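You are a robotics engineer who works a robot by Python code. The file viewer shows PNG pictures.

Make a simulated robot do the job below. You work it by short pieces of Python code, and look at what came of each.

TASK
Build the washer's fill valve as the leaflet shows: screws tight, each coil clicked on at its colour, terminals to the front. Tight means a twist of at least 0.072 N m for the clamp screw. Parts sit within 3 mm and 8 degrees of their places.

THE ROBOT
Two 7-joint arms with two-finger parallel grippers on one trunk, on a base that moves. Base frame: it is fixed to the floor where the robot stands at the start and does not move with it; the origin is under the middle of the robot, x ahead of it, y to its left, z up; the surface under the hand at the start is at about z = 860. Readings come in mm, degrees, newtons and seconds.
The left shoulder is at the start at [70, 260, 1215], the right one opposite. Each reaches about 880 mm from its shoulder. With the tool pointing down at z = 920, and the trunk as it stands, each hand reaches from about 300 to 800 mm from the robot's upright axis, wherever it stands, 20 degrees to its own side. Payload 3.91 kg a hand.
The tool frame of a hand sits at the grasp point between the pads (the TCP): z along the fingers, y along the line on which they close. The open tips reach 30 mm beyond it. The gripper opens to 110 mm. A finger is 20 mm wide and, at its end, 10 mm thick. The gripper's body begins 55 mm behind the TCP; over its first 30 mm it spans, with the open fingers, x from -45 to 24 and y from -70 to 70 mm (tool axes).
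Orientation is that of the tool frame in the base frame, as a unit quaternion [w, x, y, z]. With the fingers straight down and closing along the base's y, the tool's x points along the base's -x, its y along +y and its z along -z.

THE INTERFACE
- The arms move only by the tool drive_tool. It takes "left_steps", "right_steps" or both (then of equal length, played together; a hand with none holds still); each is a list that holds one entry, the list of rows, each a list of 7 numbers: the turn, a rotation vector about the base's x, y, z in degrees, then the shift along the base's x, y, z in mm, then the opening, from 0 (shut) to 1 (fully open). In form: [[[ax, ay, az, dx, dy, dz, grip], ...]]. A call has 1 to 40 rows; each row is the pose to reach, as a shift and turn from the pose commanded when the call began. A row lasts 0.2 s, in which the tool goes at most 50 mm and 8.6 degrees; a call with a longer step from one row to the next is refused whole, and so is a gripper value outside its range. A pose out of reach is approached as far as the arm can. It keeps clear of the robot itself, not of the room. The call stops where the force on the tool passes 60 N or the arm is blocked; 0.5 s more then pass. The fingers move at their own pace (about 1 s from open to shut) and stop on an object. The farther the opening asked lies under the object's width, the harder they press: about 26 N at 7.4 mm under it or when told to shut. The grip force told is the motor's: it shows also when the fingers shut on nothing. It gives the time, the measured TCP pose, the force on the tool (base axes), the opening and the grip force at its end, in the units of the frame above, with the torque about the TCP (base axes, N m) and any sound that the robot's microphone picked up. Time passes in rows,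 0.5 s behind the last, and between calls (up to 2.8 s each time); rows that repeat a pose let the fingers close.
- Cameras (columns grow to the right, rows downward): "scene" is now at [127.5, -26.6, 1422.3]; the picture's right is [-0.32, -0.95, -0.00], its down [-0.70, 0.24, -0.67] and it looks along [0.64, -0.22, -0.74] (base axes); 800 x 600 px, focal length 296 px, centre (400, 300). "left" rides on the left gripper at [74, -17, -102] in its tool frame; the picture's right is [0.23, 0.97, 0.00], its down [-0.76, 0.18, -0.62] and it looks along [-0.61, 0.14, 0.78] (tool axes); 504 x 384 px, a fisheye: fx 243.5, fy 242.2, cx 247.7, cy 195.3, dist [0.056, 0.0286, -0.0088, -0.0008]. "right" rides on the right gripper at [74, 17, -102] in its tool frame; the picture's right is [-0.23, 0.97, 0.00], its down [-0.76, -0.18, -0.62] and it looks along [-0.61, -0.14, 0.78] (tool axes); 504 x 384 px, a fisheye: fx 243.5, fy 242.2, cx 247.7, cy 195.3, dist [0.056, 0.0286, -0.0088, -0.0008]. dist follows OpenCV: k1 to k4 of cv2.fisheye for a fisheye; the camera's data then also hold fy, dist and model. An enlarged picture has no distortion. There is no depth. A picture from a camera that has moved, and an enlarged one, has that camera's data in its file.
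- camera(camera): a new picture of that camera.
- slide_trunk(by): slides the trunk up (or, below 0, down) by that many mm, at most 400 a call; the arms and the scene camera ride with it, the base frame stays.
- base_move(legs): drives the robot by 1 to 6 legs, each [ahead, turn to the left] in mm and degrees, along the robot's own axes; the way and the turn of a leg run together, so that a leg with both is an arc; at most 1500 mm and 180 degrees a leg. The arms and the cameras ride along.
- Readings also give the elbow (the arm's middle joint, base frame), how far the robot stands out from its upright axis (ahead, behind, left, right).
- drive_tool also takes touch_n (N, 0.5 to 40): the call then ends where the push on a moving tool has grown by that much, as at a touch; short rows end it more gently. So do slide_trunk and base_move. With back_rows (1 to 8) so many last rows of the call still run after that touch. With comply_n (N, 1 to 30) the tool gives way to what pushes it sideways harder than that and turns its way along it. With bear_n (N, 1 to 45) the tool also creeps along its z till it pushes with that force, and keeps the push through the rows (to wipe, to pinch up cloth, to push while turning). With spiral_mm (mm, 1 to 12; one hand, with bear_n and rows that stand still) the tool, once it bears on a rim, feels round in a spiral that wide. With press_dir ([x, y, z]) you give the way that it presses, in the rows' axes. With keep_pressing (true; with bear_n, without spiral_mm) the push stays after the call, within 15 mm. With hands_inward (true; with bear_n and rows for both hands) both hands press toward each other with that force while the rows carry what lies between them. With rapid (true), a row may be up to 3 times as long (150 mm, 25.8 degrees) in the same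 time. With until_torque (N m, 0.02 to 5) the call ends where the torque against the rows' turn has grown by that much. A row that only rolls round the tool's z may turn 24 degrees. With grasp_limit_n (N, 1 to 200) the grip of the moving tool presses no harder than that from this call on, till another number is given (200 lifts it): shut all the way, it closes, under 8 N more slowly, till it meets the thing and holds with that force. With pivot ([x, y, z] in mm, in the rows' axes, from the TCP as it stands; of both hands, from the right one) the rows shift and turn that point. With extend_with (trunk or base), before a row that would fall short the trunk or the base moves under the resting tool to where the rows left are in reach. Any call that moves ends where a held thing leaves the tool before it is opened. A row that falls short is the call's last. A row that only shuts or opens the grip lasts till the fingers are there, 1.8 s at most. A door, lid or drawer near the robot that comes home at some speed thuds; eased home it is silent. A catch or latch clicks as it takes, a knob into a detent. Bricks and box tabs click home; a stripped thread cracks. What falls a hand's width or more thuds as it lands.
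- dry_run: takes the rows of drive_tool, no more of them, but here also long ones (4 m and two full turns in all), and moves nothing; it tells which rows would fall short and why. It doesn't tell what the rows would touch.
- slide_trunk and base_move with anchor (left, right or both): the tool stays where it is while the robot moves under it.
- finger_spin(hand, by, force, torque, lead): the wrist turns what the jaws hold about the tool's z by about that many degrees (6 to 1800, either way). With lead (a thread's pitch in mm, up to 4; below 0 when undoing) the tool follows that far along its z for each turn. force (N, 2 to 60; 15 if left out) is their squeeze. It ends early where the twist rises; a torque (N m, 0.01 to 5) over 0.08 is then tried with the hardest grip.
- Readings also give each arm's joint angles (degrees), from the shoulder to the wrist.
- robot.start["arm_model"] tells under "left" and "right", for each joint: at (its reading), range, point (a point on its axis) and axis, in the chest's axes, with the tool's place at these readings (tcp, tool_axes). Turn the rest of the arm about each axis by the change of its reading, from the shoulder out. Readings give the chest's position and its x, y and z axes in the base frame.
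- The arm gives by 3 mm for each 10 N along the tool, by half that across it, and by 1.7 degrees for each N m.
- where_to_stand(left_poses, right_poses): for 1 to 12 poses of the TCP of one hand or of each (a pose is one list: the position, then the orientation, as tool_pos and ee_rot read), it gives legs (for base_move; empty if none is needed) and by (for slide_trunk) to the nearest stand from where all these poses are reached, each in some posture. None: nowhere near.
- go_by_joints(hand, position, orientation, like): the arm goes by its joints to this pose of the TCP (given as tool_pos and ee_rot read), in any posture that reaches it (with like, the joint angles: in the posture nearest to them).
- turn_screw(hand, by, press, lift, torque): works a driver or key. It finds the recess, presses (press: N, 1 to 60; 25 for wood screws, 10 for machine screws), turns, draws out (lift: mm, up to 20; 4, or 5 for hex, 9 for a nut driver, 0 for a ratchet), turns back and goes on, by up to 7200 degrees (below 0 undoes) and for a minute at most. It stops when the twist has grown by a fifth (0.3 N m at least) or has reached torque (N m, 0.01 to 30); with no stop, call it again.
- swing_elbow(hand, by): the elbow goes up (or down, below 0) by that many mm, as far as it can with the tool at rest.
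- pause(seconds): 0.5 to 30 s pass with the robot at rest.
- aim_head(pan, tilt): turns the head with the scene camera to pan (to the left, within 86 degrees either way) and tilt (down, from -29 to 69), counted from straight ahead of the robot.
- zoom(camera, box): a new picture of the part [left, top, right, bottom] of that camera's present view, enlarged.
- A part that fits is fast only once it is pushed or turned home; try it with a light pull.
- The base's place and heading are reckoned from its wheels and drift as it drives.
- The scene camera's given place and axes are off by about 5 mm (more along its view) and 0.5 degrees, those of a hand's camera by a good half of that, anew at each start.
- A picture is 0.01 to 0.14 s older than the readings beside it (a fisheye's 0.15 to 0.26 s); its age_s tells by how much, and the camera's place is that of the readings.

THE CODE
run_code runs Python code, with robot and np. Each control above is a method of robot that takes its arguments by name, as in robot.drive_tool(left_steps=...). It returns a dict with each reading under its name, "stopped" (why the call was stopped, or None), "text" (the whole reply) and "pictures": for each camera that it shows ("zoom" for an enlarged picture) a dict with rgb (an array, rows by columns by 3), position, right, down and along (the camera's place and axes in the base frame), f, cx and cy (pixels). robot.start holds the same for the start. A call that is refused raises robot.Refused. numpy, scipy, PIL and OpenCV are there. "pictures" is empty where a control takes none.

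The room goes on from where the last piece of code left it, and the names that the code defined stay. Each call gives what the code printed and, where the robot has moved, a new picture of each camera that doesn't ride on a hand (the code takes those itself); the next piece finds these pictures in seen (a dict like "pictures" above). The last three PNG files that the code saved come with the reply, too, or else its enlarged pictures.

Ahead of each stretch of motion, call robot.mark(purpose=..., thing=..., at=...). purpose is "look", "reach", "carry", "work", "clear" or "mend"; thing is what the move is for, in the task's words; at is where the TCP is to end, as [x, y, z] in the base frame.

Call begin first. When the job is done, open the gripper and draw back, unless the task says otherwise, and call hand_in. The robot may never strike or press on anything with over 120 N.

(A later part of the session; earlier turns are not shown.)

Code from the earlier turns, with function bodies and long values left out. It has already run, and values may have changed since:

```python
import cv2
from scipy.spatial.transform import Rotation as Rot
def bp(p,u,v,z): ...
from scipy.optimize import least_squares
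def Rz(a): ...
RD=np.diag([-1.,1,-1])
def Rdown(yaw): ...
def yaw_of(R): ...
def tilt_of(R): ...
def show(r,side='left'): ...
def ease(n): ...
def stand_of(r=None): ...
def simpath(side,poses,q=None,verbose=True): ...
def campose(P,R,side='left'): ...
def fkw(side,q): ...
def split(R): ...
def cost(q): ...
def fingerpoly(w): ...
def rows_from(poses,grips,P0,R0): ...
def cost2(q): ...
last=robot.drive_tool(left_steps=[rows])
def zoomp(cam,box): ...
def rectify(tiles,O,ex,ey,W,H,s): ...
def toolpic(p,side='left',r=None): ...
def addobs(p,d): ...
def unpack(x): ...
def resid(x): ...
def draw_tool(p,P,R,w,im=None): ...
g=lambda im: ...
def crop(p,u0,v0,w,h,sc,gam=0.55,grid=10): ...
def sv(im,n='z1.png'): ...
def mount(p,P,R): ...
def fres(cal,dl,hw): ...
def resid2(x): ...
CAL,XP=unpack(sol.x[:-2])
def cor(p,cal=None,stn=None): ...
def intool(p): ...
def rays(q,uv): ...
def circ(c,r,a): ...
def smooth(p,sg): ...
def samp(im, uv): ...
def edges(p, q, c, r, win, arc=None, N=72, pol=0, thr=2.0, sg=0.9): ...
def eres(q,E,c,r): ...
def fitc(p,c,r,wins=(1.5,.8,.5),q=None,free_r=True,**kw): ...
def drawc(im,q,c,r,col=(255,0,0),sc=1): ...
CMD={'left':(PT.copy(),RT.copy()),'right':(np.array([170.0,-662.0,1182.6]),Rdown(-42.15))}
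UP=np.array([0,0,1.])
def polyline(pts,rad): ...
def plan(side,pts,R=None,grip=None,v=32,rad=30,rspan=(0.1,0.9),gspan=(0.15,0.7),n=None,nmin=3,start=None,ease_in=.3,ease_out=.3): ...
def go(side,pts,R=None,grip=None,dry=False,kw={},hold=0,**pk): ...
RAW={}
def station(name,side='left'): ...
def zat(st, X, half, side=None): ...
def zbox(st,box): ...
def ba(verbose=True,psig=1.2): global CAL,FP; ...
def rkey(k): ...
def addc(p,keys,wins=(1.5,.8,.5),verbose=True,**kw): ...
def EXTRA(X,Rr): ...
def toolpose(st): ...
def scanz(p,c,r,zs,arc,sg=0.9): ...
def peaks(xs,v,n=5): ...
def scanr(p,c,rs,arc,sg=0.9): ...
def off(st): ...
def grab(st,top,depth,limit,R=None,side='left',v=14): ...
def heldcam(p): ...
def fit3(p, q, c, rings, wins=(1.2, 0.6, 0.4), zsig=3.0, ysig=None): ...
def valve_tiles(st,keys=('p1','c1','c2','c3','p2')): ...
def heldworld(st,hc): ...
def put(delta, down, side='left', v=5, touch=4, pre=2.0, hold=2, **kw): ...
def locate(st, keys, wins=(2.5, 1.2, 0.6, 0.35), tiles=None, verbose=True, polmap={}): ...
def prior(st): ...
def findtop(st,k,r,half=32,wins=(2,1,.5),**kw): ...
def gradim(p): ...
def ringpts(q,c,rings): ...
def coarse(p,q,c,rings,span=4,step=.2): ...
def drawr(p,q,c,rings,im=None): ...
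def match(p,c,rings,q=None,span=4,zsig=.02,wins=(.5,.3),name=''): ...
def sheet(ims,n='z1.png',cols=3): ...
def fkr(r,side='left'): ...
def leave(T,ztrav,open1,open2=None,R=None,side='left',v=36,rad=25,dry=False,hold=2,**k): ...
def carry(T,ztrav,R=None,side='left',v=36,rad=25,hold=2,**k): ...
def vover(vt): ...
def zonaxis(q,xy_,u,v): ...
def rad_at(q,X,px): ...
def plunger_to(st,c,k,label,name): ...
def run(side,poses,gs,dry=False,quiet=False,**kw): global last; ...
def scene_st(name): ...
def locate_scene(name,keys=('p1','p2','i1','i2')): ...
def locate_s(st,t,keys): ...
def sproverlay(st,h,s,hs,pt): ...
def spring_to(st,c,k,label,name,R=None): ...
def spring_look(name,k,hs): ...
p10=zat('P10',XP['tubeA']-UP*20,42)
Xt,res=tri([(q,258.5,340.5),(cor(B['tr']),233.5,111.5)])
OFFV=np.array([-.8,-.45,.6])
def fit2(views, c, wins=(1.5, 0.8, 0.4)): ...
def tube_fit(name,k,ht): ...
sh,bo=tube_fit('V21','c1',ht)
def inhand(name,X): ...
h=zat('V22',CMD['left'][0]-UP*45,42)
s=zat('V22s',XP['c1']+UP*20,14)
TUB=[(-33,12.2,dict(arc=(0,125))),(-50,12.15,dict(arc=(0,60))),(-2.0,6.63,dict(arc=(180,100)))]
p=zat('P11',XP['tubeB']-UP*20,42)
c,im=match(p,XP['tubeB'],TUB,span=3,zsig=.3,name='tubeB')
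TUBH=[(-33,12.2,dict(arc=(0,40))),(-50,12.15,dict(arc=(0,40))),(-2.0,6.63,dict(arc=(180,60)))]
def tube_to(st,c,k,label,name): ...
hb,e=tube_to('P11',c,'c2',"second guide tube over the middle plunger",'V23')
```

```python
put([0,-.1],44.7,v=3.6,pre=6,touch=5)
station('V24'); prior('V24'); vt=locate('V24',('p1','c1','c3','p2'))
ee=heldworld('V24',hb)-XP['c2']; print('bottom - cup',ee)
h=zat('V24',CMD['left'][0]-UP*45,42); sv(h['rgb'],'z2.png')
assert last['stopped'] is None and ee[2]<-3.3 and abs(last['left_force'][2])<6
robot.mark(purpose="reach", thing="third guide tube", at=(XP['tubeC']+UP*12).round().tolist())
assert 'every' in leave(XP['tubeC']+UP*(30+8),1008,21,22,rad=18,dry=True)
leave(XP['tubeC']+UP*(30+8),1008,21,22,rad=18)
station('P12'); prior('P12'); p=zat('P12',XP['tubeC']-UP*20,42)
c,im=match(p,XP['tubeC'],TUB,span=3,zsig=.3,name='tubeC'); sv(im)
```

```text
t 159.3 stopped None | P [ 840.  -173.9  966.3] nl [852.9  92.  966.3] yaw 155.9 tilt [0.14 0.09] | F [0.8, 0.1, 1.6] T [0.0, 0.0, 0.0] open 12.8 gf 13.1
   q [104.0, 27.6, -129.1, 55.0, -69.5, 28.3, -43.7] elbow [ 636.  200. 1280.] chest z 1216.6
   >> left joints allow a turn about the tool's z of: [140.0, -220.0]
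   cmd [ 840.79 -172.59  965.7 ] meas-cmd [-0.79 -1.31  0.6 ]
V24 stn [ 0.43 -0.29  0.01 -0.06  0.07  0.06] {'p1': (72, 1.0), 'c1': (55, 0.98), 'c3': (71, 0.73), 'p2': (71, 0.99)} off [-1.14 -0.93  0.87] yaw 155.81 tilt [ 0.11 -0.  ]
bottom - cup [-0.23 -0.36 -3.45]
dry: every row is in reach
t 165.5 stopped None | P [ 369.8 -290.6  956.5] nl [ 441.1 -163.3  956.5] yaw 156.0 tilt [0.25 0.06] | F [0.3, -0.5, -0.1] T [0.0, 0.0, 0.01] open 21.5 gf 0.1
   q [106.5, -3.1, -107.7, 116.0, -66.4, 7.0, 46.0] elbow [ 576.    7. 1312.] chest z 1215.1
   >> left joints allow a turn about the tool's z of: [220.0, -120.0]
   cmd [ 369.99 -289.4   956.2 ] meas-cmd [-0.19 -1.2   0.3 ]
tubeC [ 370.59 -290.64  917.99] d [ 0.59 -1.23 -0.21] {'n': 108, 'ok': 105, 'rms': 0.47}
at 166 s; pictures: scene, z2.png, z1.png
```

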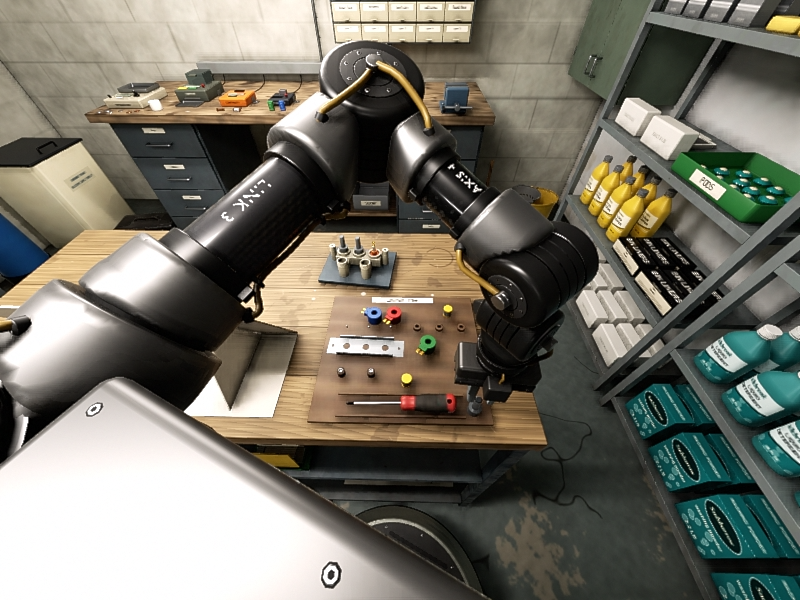

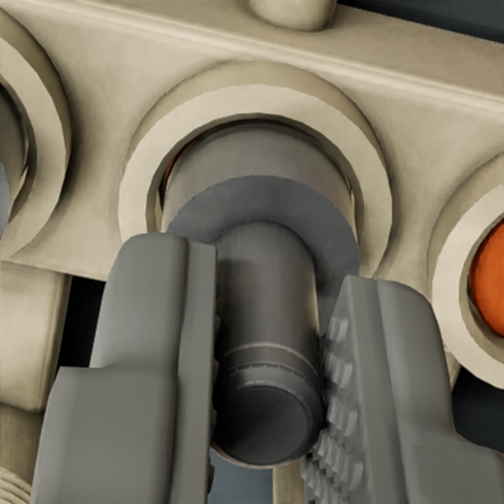

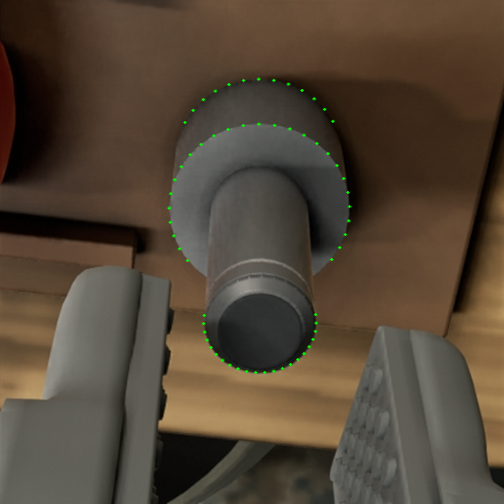

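```python
hb,e=tube_to('P12',c,'c3',"third guide tube over the right plunger",'V25')
```

```text
t 168.0 stopped None | P [ 370.4 -290.4  930.8] nl [ 441.6 -162.9  930.8] yaw 155.9 tilt [0.25 0.06] | F [0.4, 0.1, -0.5] T [0.02, 0.01, -0.01] open 12.2 gf 13.1
   q [103.4, -3.6, -110.0, 114.8, -65.9, 3.8, 44.8] elbow [ 579.    6. 1290.] chest z 1215.0
   >> left joints allow a turn about the tool's z of: [220.0, -130.0]
   cmd [ 371.19 -290.08  929.71] meas-cmd [-0.79 -0.32  1.09]
dry: every row is in reach
t 173.5 stopped None | P [ 823.4 -208.9 1010.8] nl [ 847.8   53.5 1010.8] yaw 155.9 tilt [0.14 0.09] | F [-0.1, -0.6, 0.5] T [-0.03, 0.01, 0.01] open 12.2 gf 13.7
   q [109.8, 21.5, -135.7, 55.2, -68.2, 36.3, -38.7] elbow [ 630.  167. 1312.] chest z 1213.2
   >> left joints allow a turn about the tool's z of: [140.0, -220.0]
   cmd [ 823.53 -210.78 1010.4 ] meas-cmd [-0.13  1.88  0.4 ]
V25 stn [-0.89 -0.34 -0.34  0.02  0.1  -0.01] {'p1': (72, 1.0), 'c1': (62, 0.89), 'c2': (63, 0.92), 'p2': (71, 0.99)} off [-1.22  0.82  0.98] yaw 155.89 tilt [0.16 0.12]
held tube [  0.46   0.14 -12.61] d [ 0.46 -0.16 -0.01] {'n': 54, 'ok': 41, 'rms': 0.57}
V25s [ 0.11 -0.07  0.09 -0.02 -0.04 -0.  ] {'p1': (72, 1.0), 'p2': (72, 1.0), 'i1': (68, 0.99), 'i2': (70, 0.97)}
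-33.8 [-0.67  1.4  58.48] [(33, 0.18), (26, 0.47)] in hand [  0.36   0.12 -45.4 ]
-50 [-0.6   1.41 41.62] [(33, 0.25), (28, 0.49)] in hand [  0.33   0.13 -62.26]
at 174 s; pictures: scene, z1.png, z2.png
```

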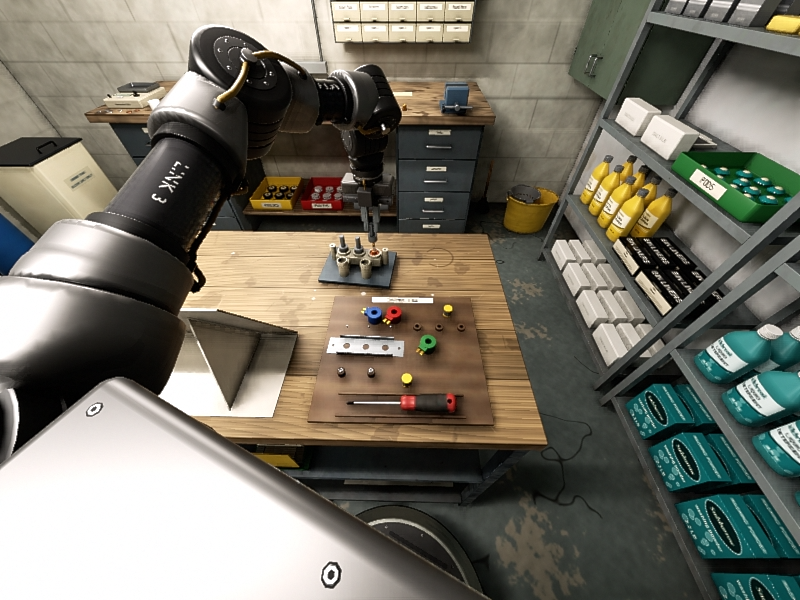

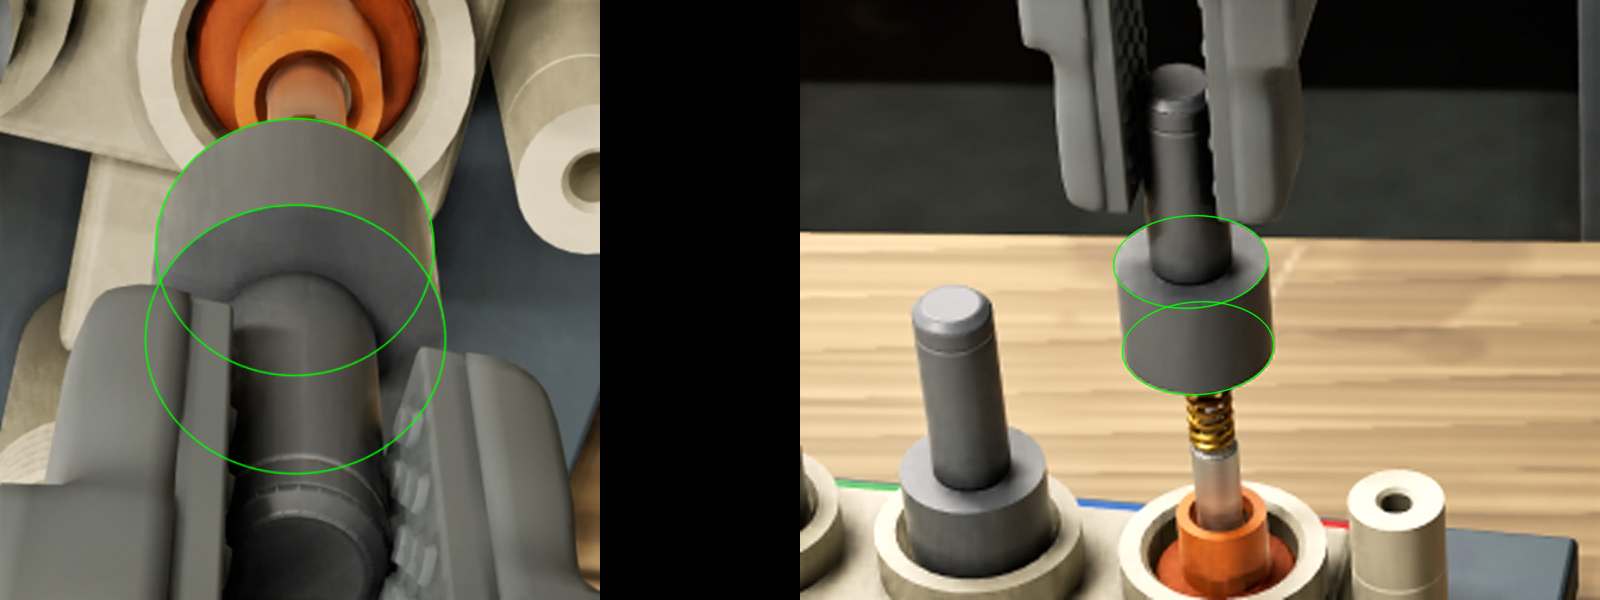

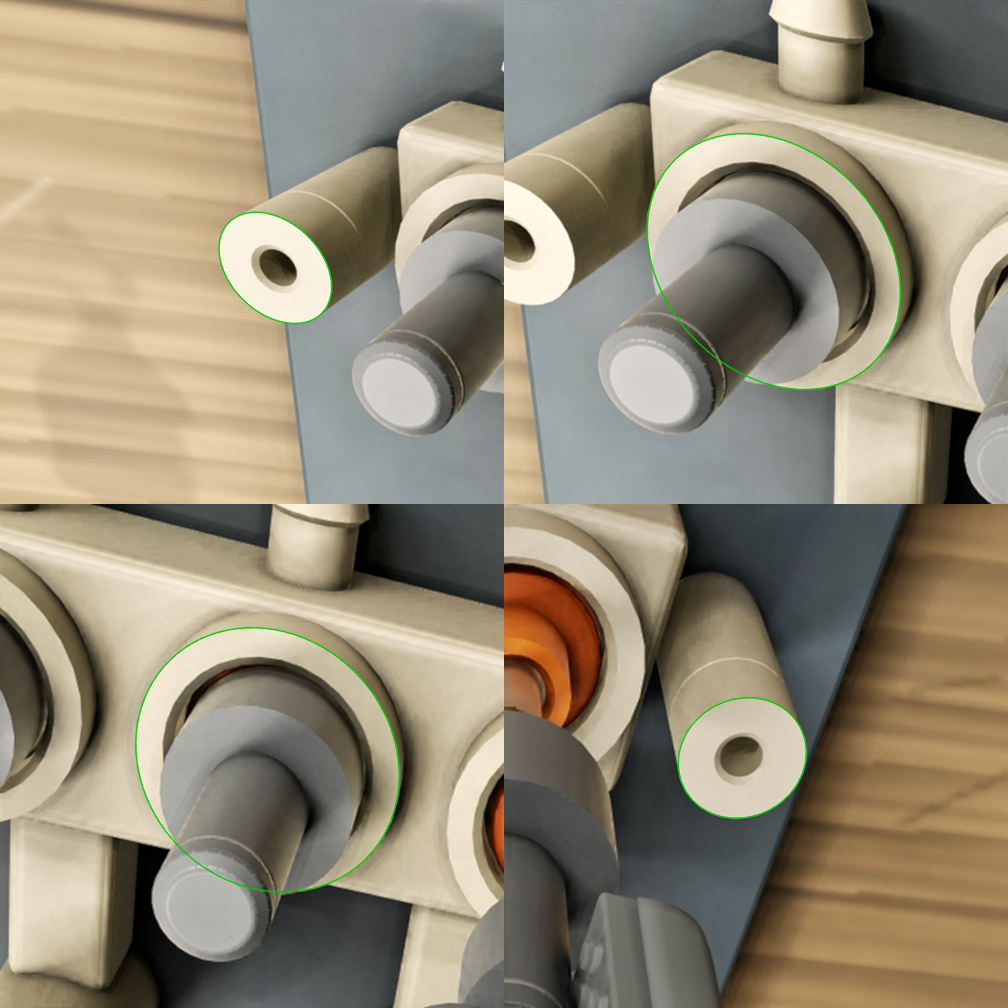

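```python
put([.25,-.8],45.4,v=3.6,pre=6,touch=5)
station('V26'); prior('V26'); vt=locate('V26',('p1','c1','c2','p2'))
ee=heldworld('V26',hb)-XP['c3']; print('bottom - cup',ee)
h=zat('V26',CMD['left'][0]-UP*45,42); locate_scene('V26s'); s=zat('V26s',[XP['c1']+UP*20,XP['c3']+UP*20],12)
sheet([cv2.resize(h['rgb'],(600,600)),s['rgb']])
pl=zat('V26s',[XP['hL'],XP['hR']],9); sv(crop(pl,0,0,800,600,2,gam=.9,grid=50),'z2.png')
```

```text
t 178.5 stopped None | P [ 823.6 -210.6  965. ] nl [848.5  52.  965. ] yaw 155.9 tilt [0.25 0.06] | F [0.9, -0.2, -0.2] T [0.06, -0.05, 0.0] open 12.2 gf 13.6
   q [104.2, 22.3, -131.5, 53.6, -67.6, 31.3, -39.2] elbow [ 636.  171. 1282.] chest z 1212.8
   >> left joints allow a turn about the tool's z of: [140.0, -220.0]
   cmd [ 823.78 -211.58  965.  ] meas-cmd [-0.18  0.98  0.  ]
V26 stn [-0.38 -0.43  0.76  0.02 -0.04 -0.1 ] {'p1': (72, 1.0), 'c1': (54, 0.98), 'c2': (54, 0.96), 'p2': (60, 0.92)} off [-1.5  -0.27  0.47] yaw 155.85 tilt [0.24 0.2 ]
bottom - cup [-0.54 -0.38 -4.3 ]
V26s [ 0.23  0.02  0.36 -0.02 -0.05 -0.01] {'p1': (72, 1.0), 'p2': (70, 1.0), 'i1': (70, 0.96), 'i2': (70, 0.97)}
at 179 s; pictures: scene, z1.png, z2.png
```

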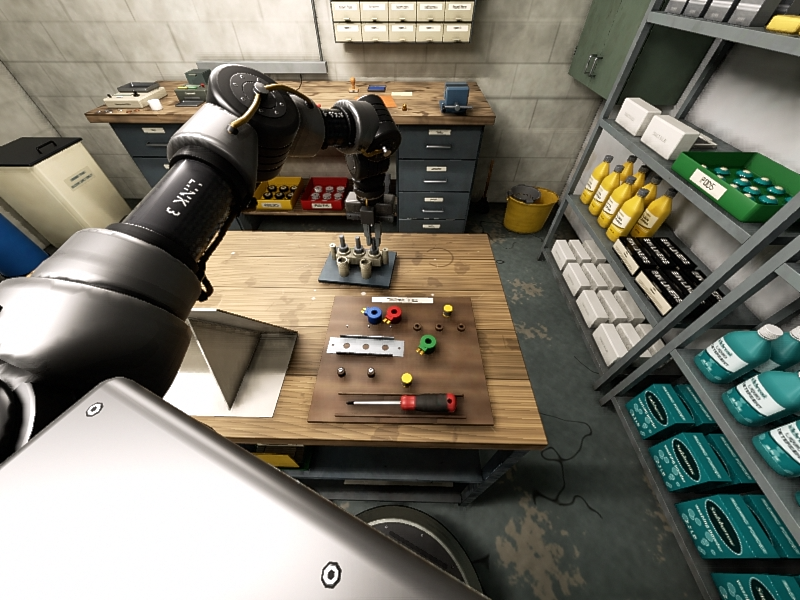

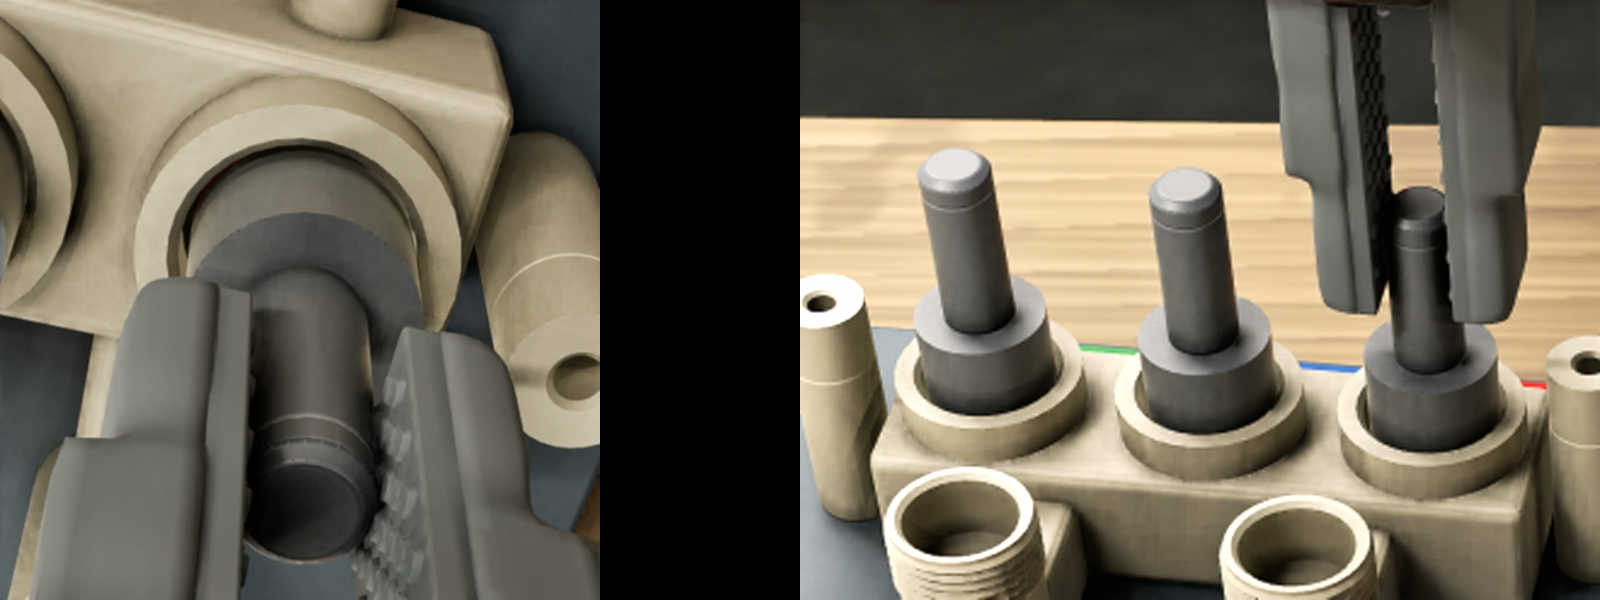

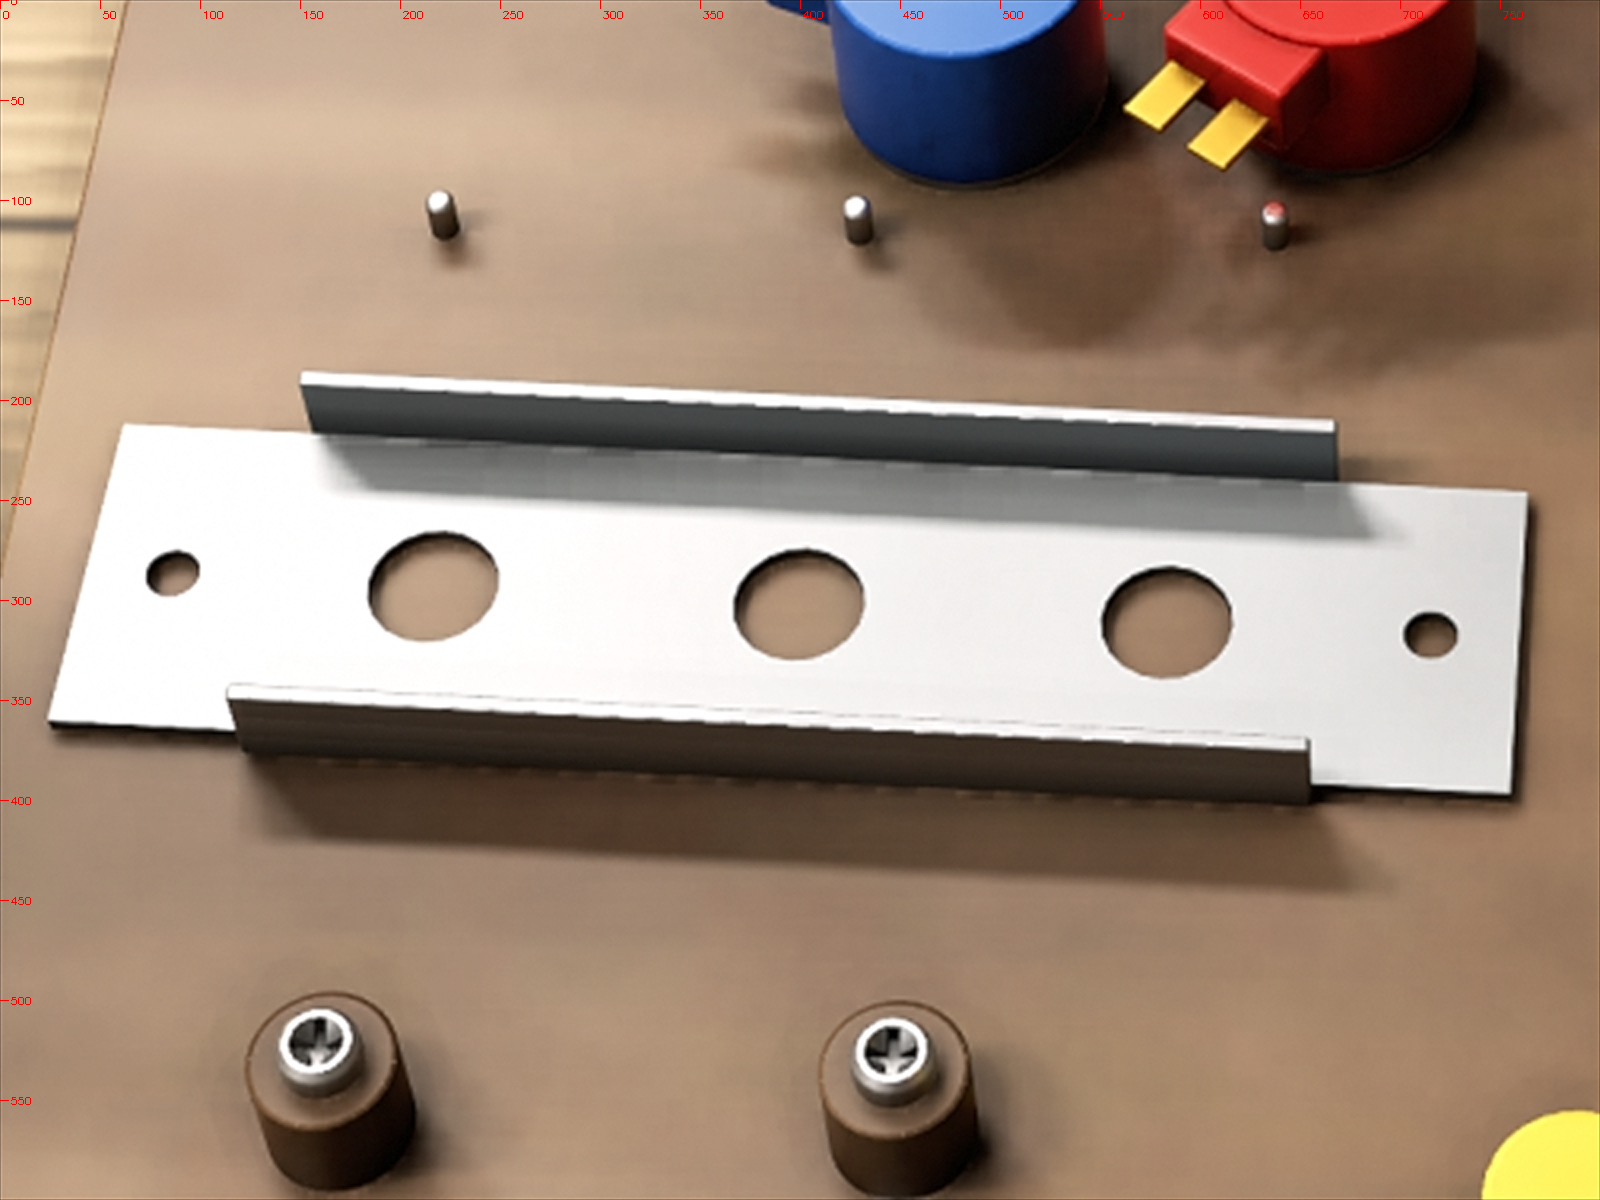

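```python
q=cor(pl)
HP={}
for k,r_ in (('h1',7.45),('h2',7.45),('h3',7.45),('hL',3),('hR',3)):
    f=fitc(pl,np.r_[XP[k][:2],870.0],r_,wins=(2,1,.5),pol=1); HP[k]=f['c']; print(k,f['c'],round(f['r'],2))
u=HP['hL']-HP['hR']; print(np.linalg.norm(u)); u/=np.linalg.norm(u); w=np.array([u[1],-u[0],0]); PY=np.degrees(np.arctan2(u[1],u[0])); print('plate yaw',PY)
pc=HP['h2']
def pf(X): return np.array([(X-pc)@u,(X-pc)@w,X[2]])
for nm,uv in dict(a=(62,212),b=(763.5,246),c=(755.5,396.5),d=(24.5,360.5)).items(): print(nm,pf(bp(q,*uv,870)))
for z in (878,880,882):
    print(z,[pf(bp(q,*uv,z)).round(1) for uv in ((151,185.5),(667,210.5),(113.5,349),(653.5,375))])
print('flange foot',pf(bp(q,156.5,216,870)),pf(bp(q,122,376,868.2)))
Tp=np.r_[pc[:2],880+30+14]
leave(Tp,1008,21,58,R=Rdown(PY),rad=18,dry=True)
```

```text
h1 [576.87 -87.24 870.  ] 7.44
h2 [ 562.32 -126.71  870.  ] 7.46
h3 [ 547.77 -166.2   870.  ] 7.45
hL [587.25 -59.02 870.  ] 3.05
hR [ 537.4  -194.39  870.  ] 3.07
144.2584218241868
plate yaw 69.7822977307196
a [ 82.13  20.05 870.  ]
b [-82.07  19.94 870.  ]
c [-82.24 -19.9  870.  ]
d [ 81.99 -20.05 870.  ]
878 [array([ 60.5,  23.2, 878. ]), array([-59.6,  23.1, 878. ]), array([ 60.3, -20.8, 878. ]), array([-59.7, -20.5, 878. ])]
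880 [array([ 59.9,  21.8, 880. ]), array([-59.7,  21.7, 880. ]), array([ 59.8, -22. , 880. ]), array([-59.9, -21.7, 880. ])]
882 [array([ 59.3,  20.5, 882. ]), array([-59.9,  20.3, 882. ]), array([ 59.2, -23.2, 882. ]), array([-60. , -22.9, 882. ])]
flange foot [ 59.85  20.2  870.  ] [ 59.85 -21.69 868.2 ]
dry: every row is in reach
at 179 s; pictures: scene
```

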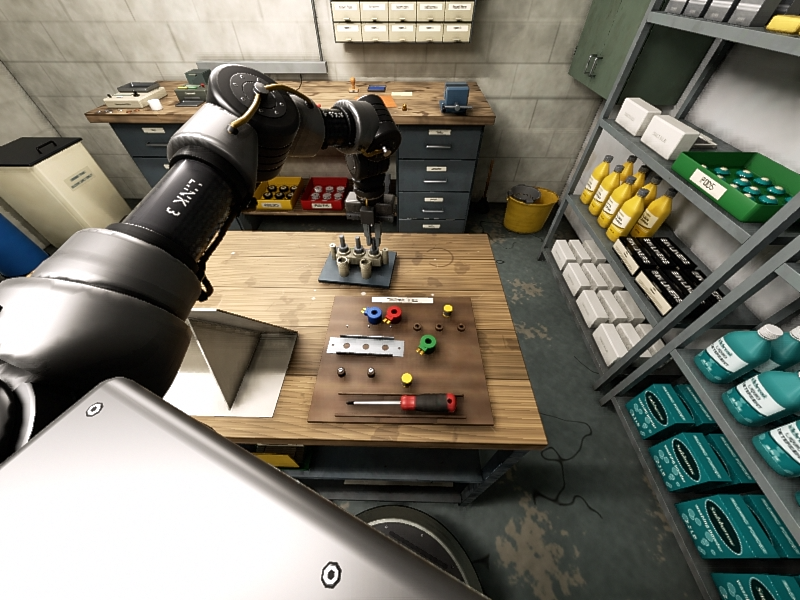

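```python
robot.mark(purpose="reach", thing="clamp plate", at=[562,-127,900])
leave(Tp,1008,21,57,R=Rdown(PY),rad=18,rspan=(.12,.9))
station('P13'); prior('P13')
for k in HP: XP[k]=HP[k].copy()
pp=zat('P13',[HP['h1'],HP['hR']],25); ims=[]; HQ={}
for k,r_ in (('h2',7.45),('h3',7.45),('hR',3.05),('h1',7.45)):
    t=zat('P13',HP[k],24); HQ[k],im=match(t,HP[k],[(0,r_,{})],span=2.5,zsig=.02,name=k); ims.append(im)
u2=HQ['h1']-HQ['hR']; print(np.linalg.norm(u2),np.degrees(np.arctan2(u2[1],u2[0])),yaw_of(toolpose('P13')[1]))
sheet(ims+[pp['rgb']])
```

```text
t 183.7 stopped None | P [ 563.4 -126.2  925.2] nl [575.   52.6 925.2] yaw 69.8 tilt [0.03 0.16] | F [-0.1, 0.3, 0.0] T [-0.01, -0.02, 0.0] open 57.4 gf 0.1
   q [108.1, 34.8, -124.0, 128.3, -62.7, -2.0, -69.6] elbow [ 633.  251. 1303.] chest z 1214.6
   >> left joints allow a turn about the tool's z of: [100.0, -240.0]
   cmd [ 562.32 -126.71  924.  ] meas-cmd [1.08 0.51 1.2 ]
h2 [ 562.54 -127.62  870.39] d [ 0.22 -0.9   0.39] {'n': 72, 'ok': 72, 'rms': 0.32}
h3 [ 548.07 -166.74  870.  ] d [ 0.3  -0.55  0.  ] {'n': 72, 'ok': 67, 'rms': 0.46}
hR [ 537.69 -194.91  870.  ] d [ 0.29 -0.52  0.  ] {'n': 72, 'ok': 39, 'rms': 0.74}
h1 [577.06 -88.12 870.  ] d [ 0.19 -0.88  0.  ] {'n': 72, 'ok': 72, 'rms': 0.26}
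113.82578867277985 69.76363437666075 69.79240135158366
at 184 s; pictures: scene, z1.png
```

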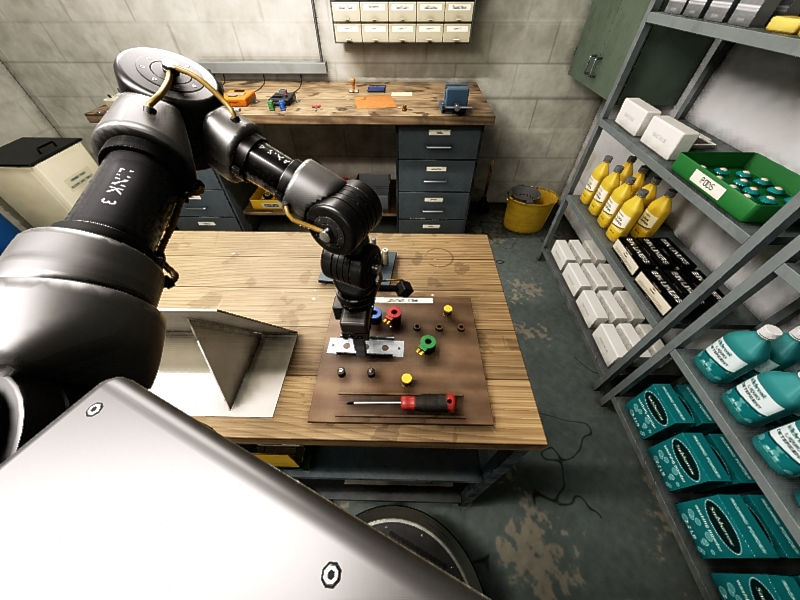

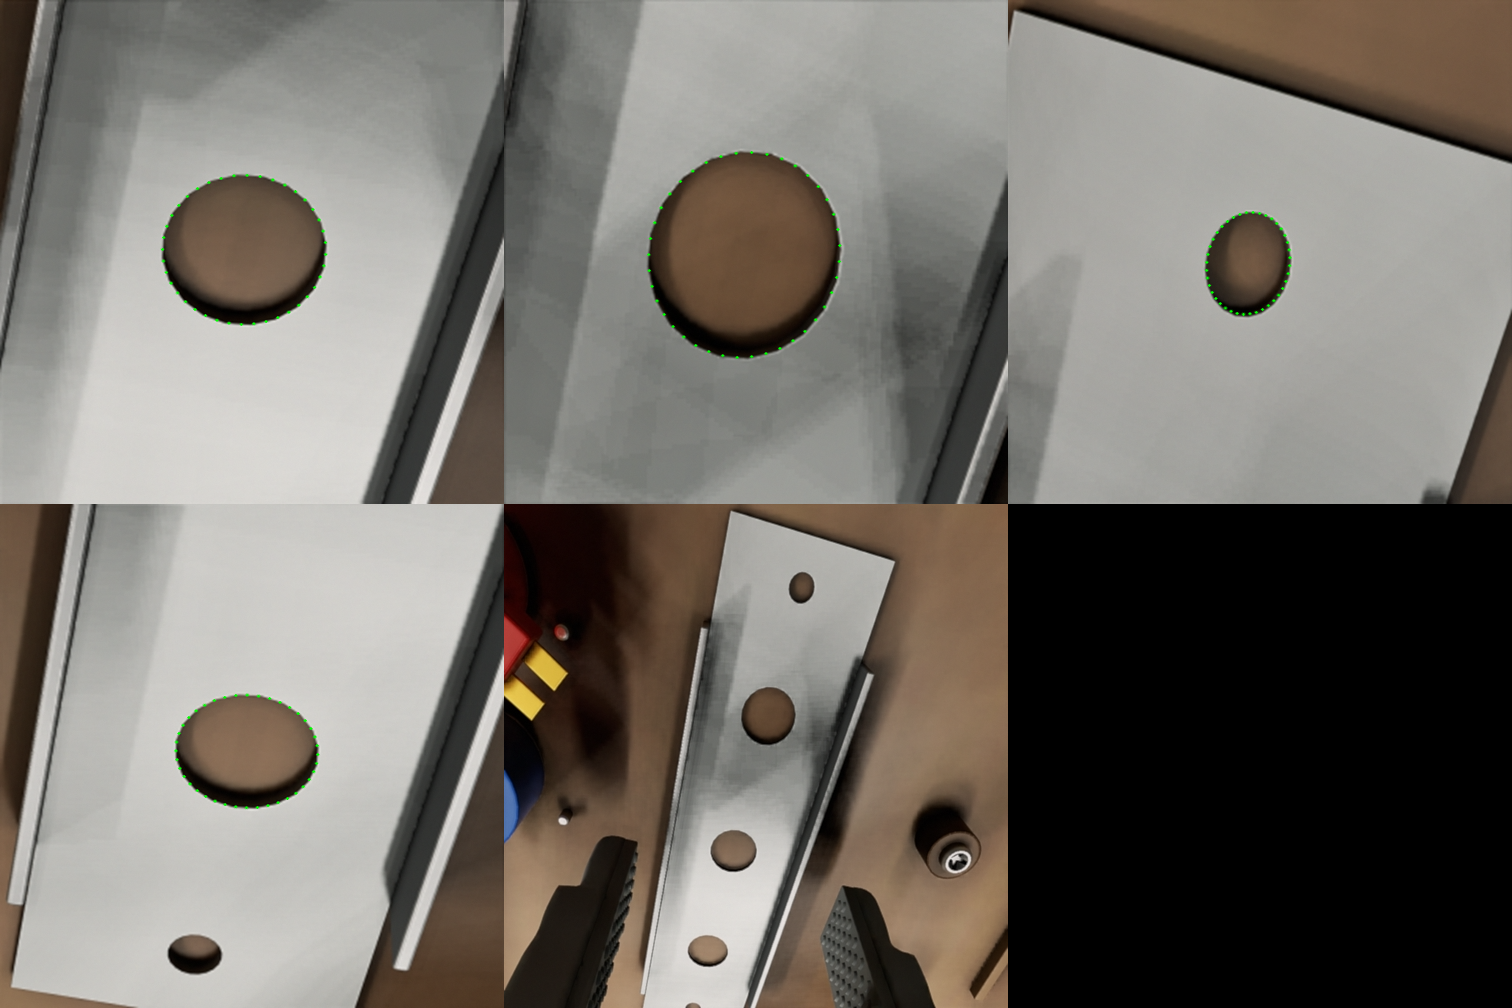

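```python
sB13=zat('P13',XP['scrB'],20)
grab('P13',np.array([562.5,-127.3,880.2]),9.5,22,v=14)
assert 40<last['left_opening']<46
station('G13')
def plate_inhand(st,c0=np.array([0,0,-30.6])):
    P,R=toolpose(st); obs=[]
    pos={'h1':42,'h2':0,'h3':-42,'hR':-72}
    for k,x in pos.items():
        X=c0+np.array([x,0,0]); t=zat(st,P+R@(RD@X),22); q=heldcam(t); r_=3.07 if k=='hR' else 7.47
        c=coarse(t,q,X,[(0,r_,{})],span=2.5); E=edges(t,q,c,r_,.5); obs.append((t,q,E,x,r_))
    def f(v):
        Rm=Rot.from_rotvec(np.radians([0,v[4],v[3]])).as_matrix()
        return np.r_[np.concatenate([eres(q,E,v[:3]+Rm@np.array([x,0,0]),r_) for t,q,E,x,r_ in obs]),v[4]/.3]
    s=least_squares(f,np.r_[c0,0,0],loss='soft_l1',f_scale=.5); v=s.x; Rm=Rot.from_rotvec(np.radians([0,v[4],v[3]])).as_matrix()
    print('plate in hand',v,np.median(abs(s.fun)))
    return v,Rm,[drawc(t['rgb'].copy(),q,v[:3]+Rm@np.array([x,0,0]),r_,(0,255,0)) for t,q,E,x,r_ in obs]
prior('G13'); v,Rm,ims=plate_inhand('G13'); sheet(ims+[crop(sB13,0,0,504,504,1,gam=.7,grid=50)])
```

```text
t 185.8 stopped None | P [ 561.7 -127.5  899.4] nl [573.7  50.8 899.4] yaw 69.8 tilt [-0.04  0.25] | F [-1.0, -0.1, 1.0] T [-0.09, 0.02, -0.04] open 43.6 gf 20.0
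   q [105.7, 33.8, -125.7, 126.7, -60.9, -4.6, -70.6] elbow [ 636.  245. 1278.] chest z 1211.7
   >> left joints allow a turn about the tool's z of: [100.0, -240.0]
   cmd [ 562.33 -127.75  900.65] meas-cmd [-0.63  0.25 -1.25]
plate in hand [ -0.61   0.06 -29.15  -0.02   0.33] 0.343622076539736
at 186 s; pictures: scene, z1.png
```

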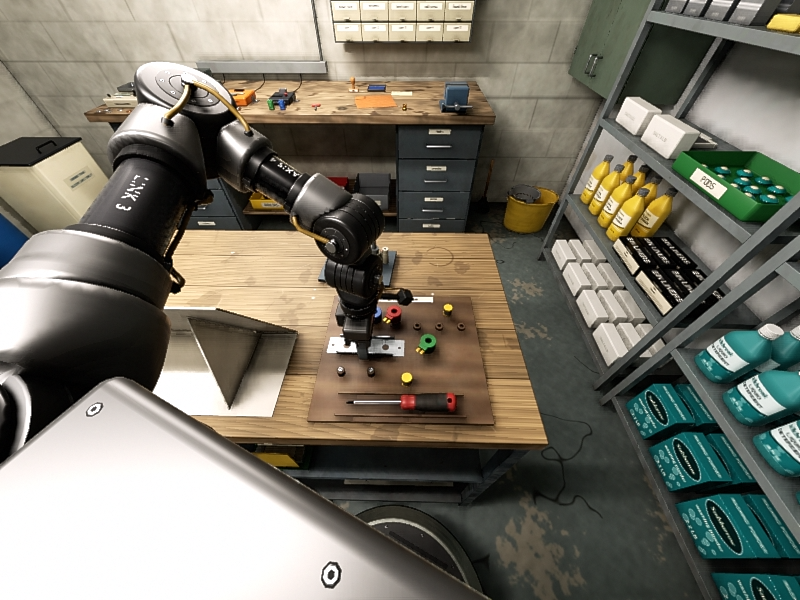

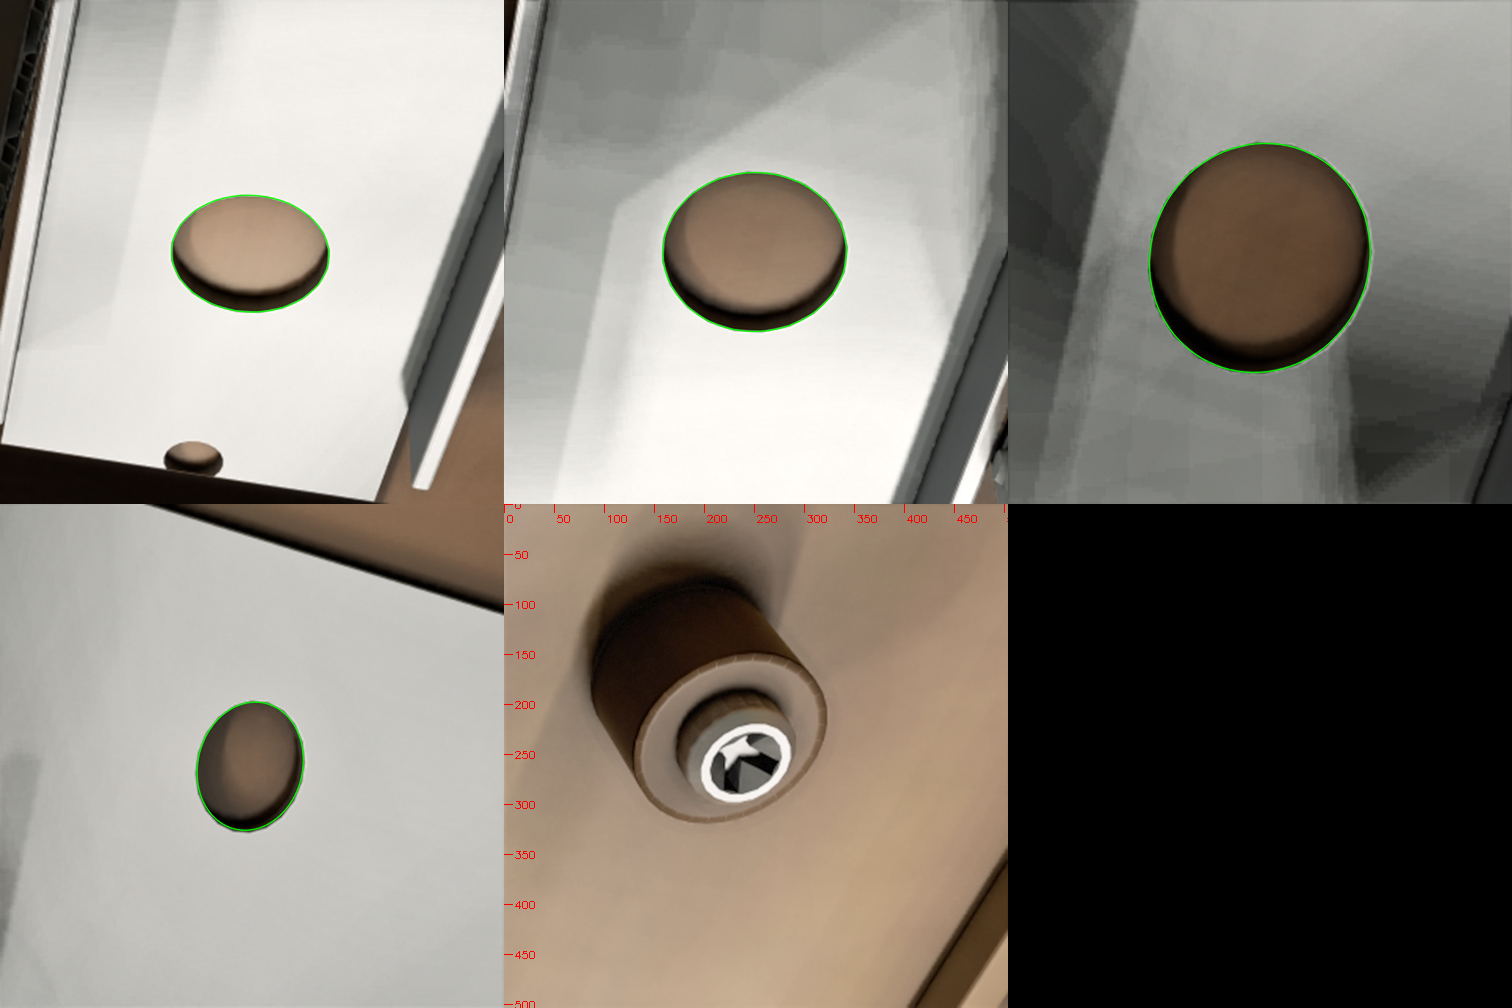

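```python
u=XP['p1']-XP['p2']; VL=np.degrees(np.arctan2(u[1],u[0])); print(VL)
robot.mark(purpose="carry", thing="clamp plate onto the guide tubes", at=(XP['c2']+UP*44).round().tolist())
T=np.r_[XP['c2'][:2]+[-.2,-.2],959.5-v[2]]-Rz(VL)@np.r_[v[:2],0]-OFFV
assert 'every' in carry(T,1010,Rdown(VL),dry=True,rad=18)
carry(T,1010,Rdown(VL),rad=18,v=30)
station('V27'); prior('V27')
v,Rm,ims=plate_inhand('V27',v[:3])
locate_scene('V27s'); s=zat('V27s',[XP['p1']+UP*45,XP['p2']],8)
sheet([cv2.resize(RAW['V27']['rgb'],None,fx=1.8,fy=1.8),s['rgb']]); sheet(ims,'z2.png',cols=2)
```

```text
65.721380340127
dry: every row is in reach
t 190.4 stopped None | P [ 841.8 -170.4  987.5] nl [853.5  95.8 987.5] yaw 65.7 tilt [-0.19 -0.12] | F [-0.1, -0.3, -1.0] T [0.02, 0.03, -0.01] open 43.8 gf 19.9
   q [107.3, 27.3, -131.8, 56.1, -69.7, 31.3, -133.6] elbow [ 634.  202. 1295.] chest z 1212.1
   >> left joints allow a turn about the tool's z of: [50.0, -310.0]
   cmd [ 840.89 -172.16  988.05] meas-cmd [ 0.91  1.76 -0.55]
plate in hand [ -0.61   0.08 -29.21   0.01   0.35] 0.4906491508293517
V27s [ 0.09  0.25  0.28 -0.   -0.04  0.  ] {'p1': (72, 1.0), 'p2': (72, 0.99), 'i1': (69, 0.97), 'i2': (67, 0.88)}
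at 190 s; pictures: scene, z1.png, z2.png
```

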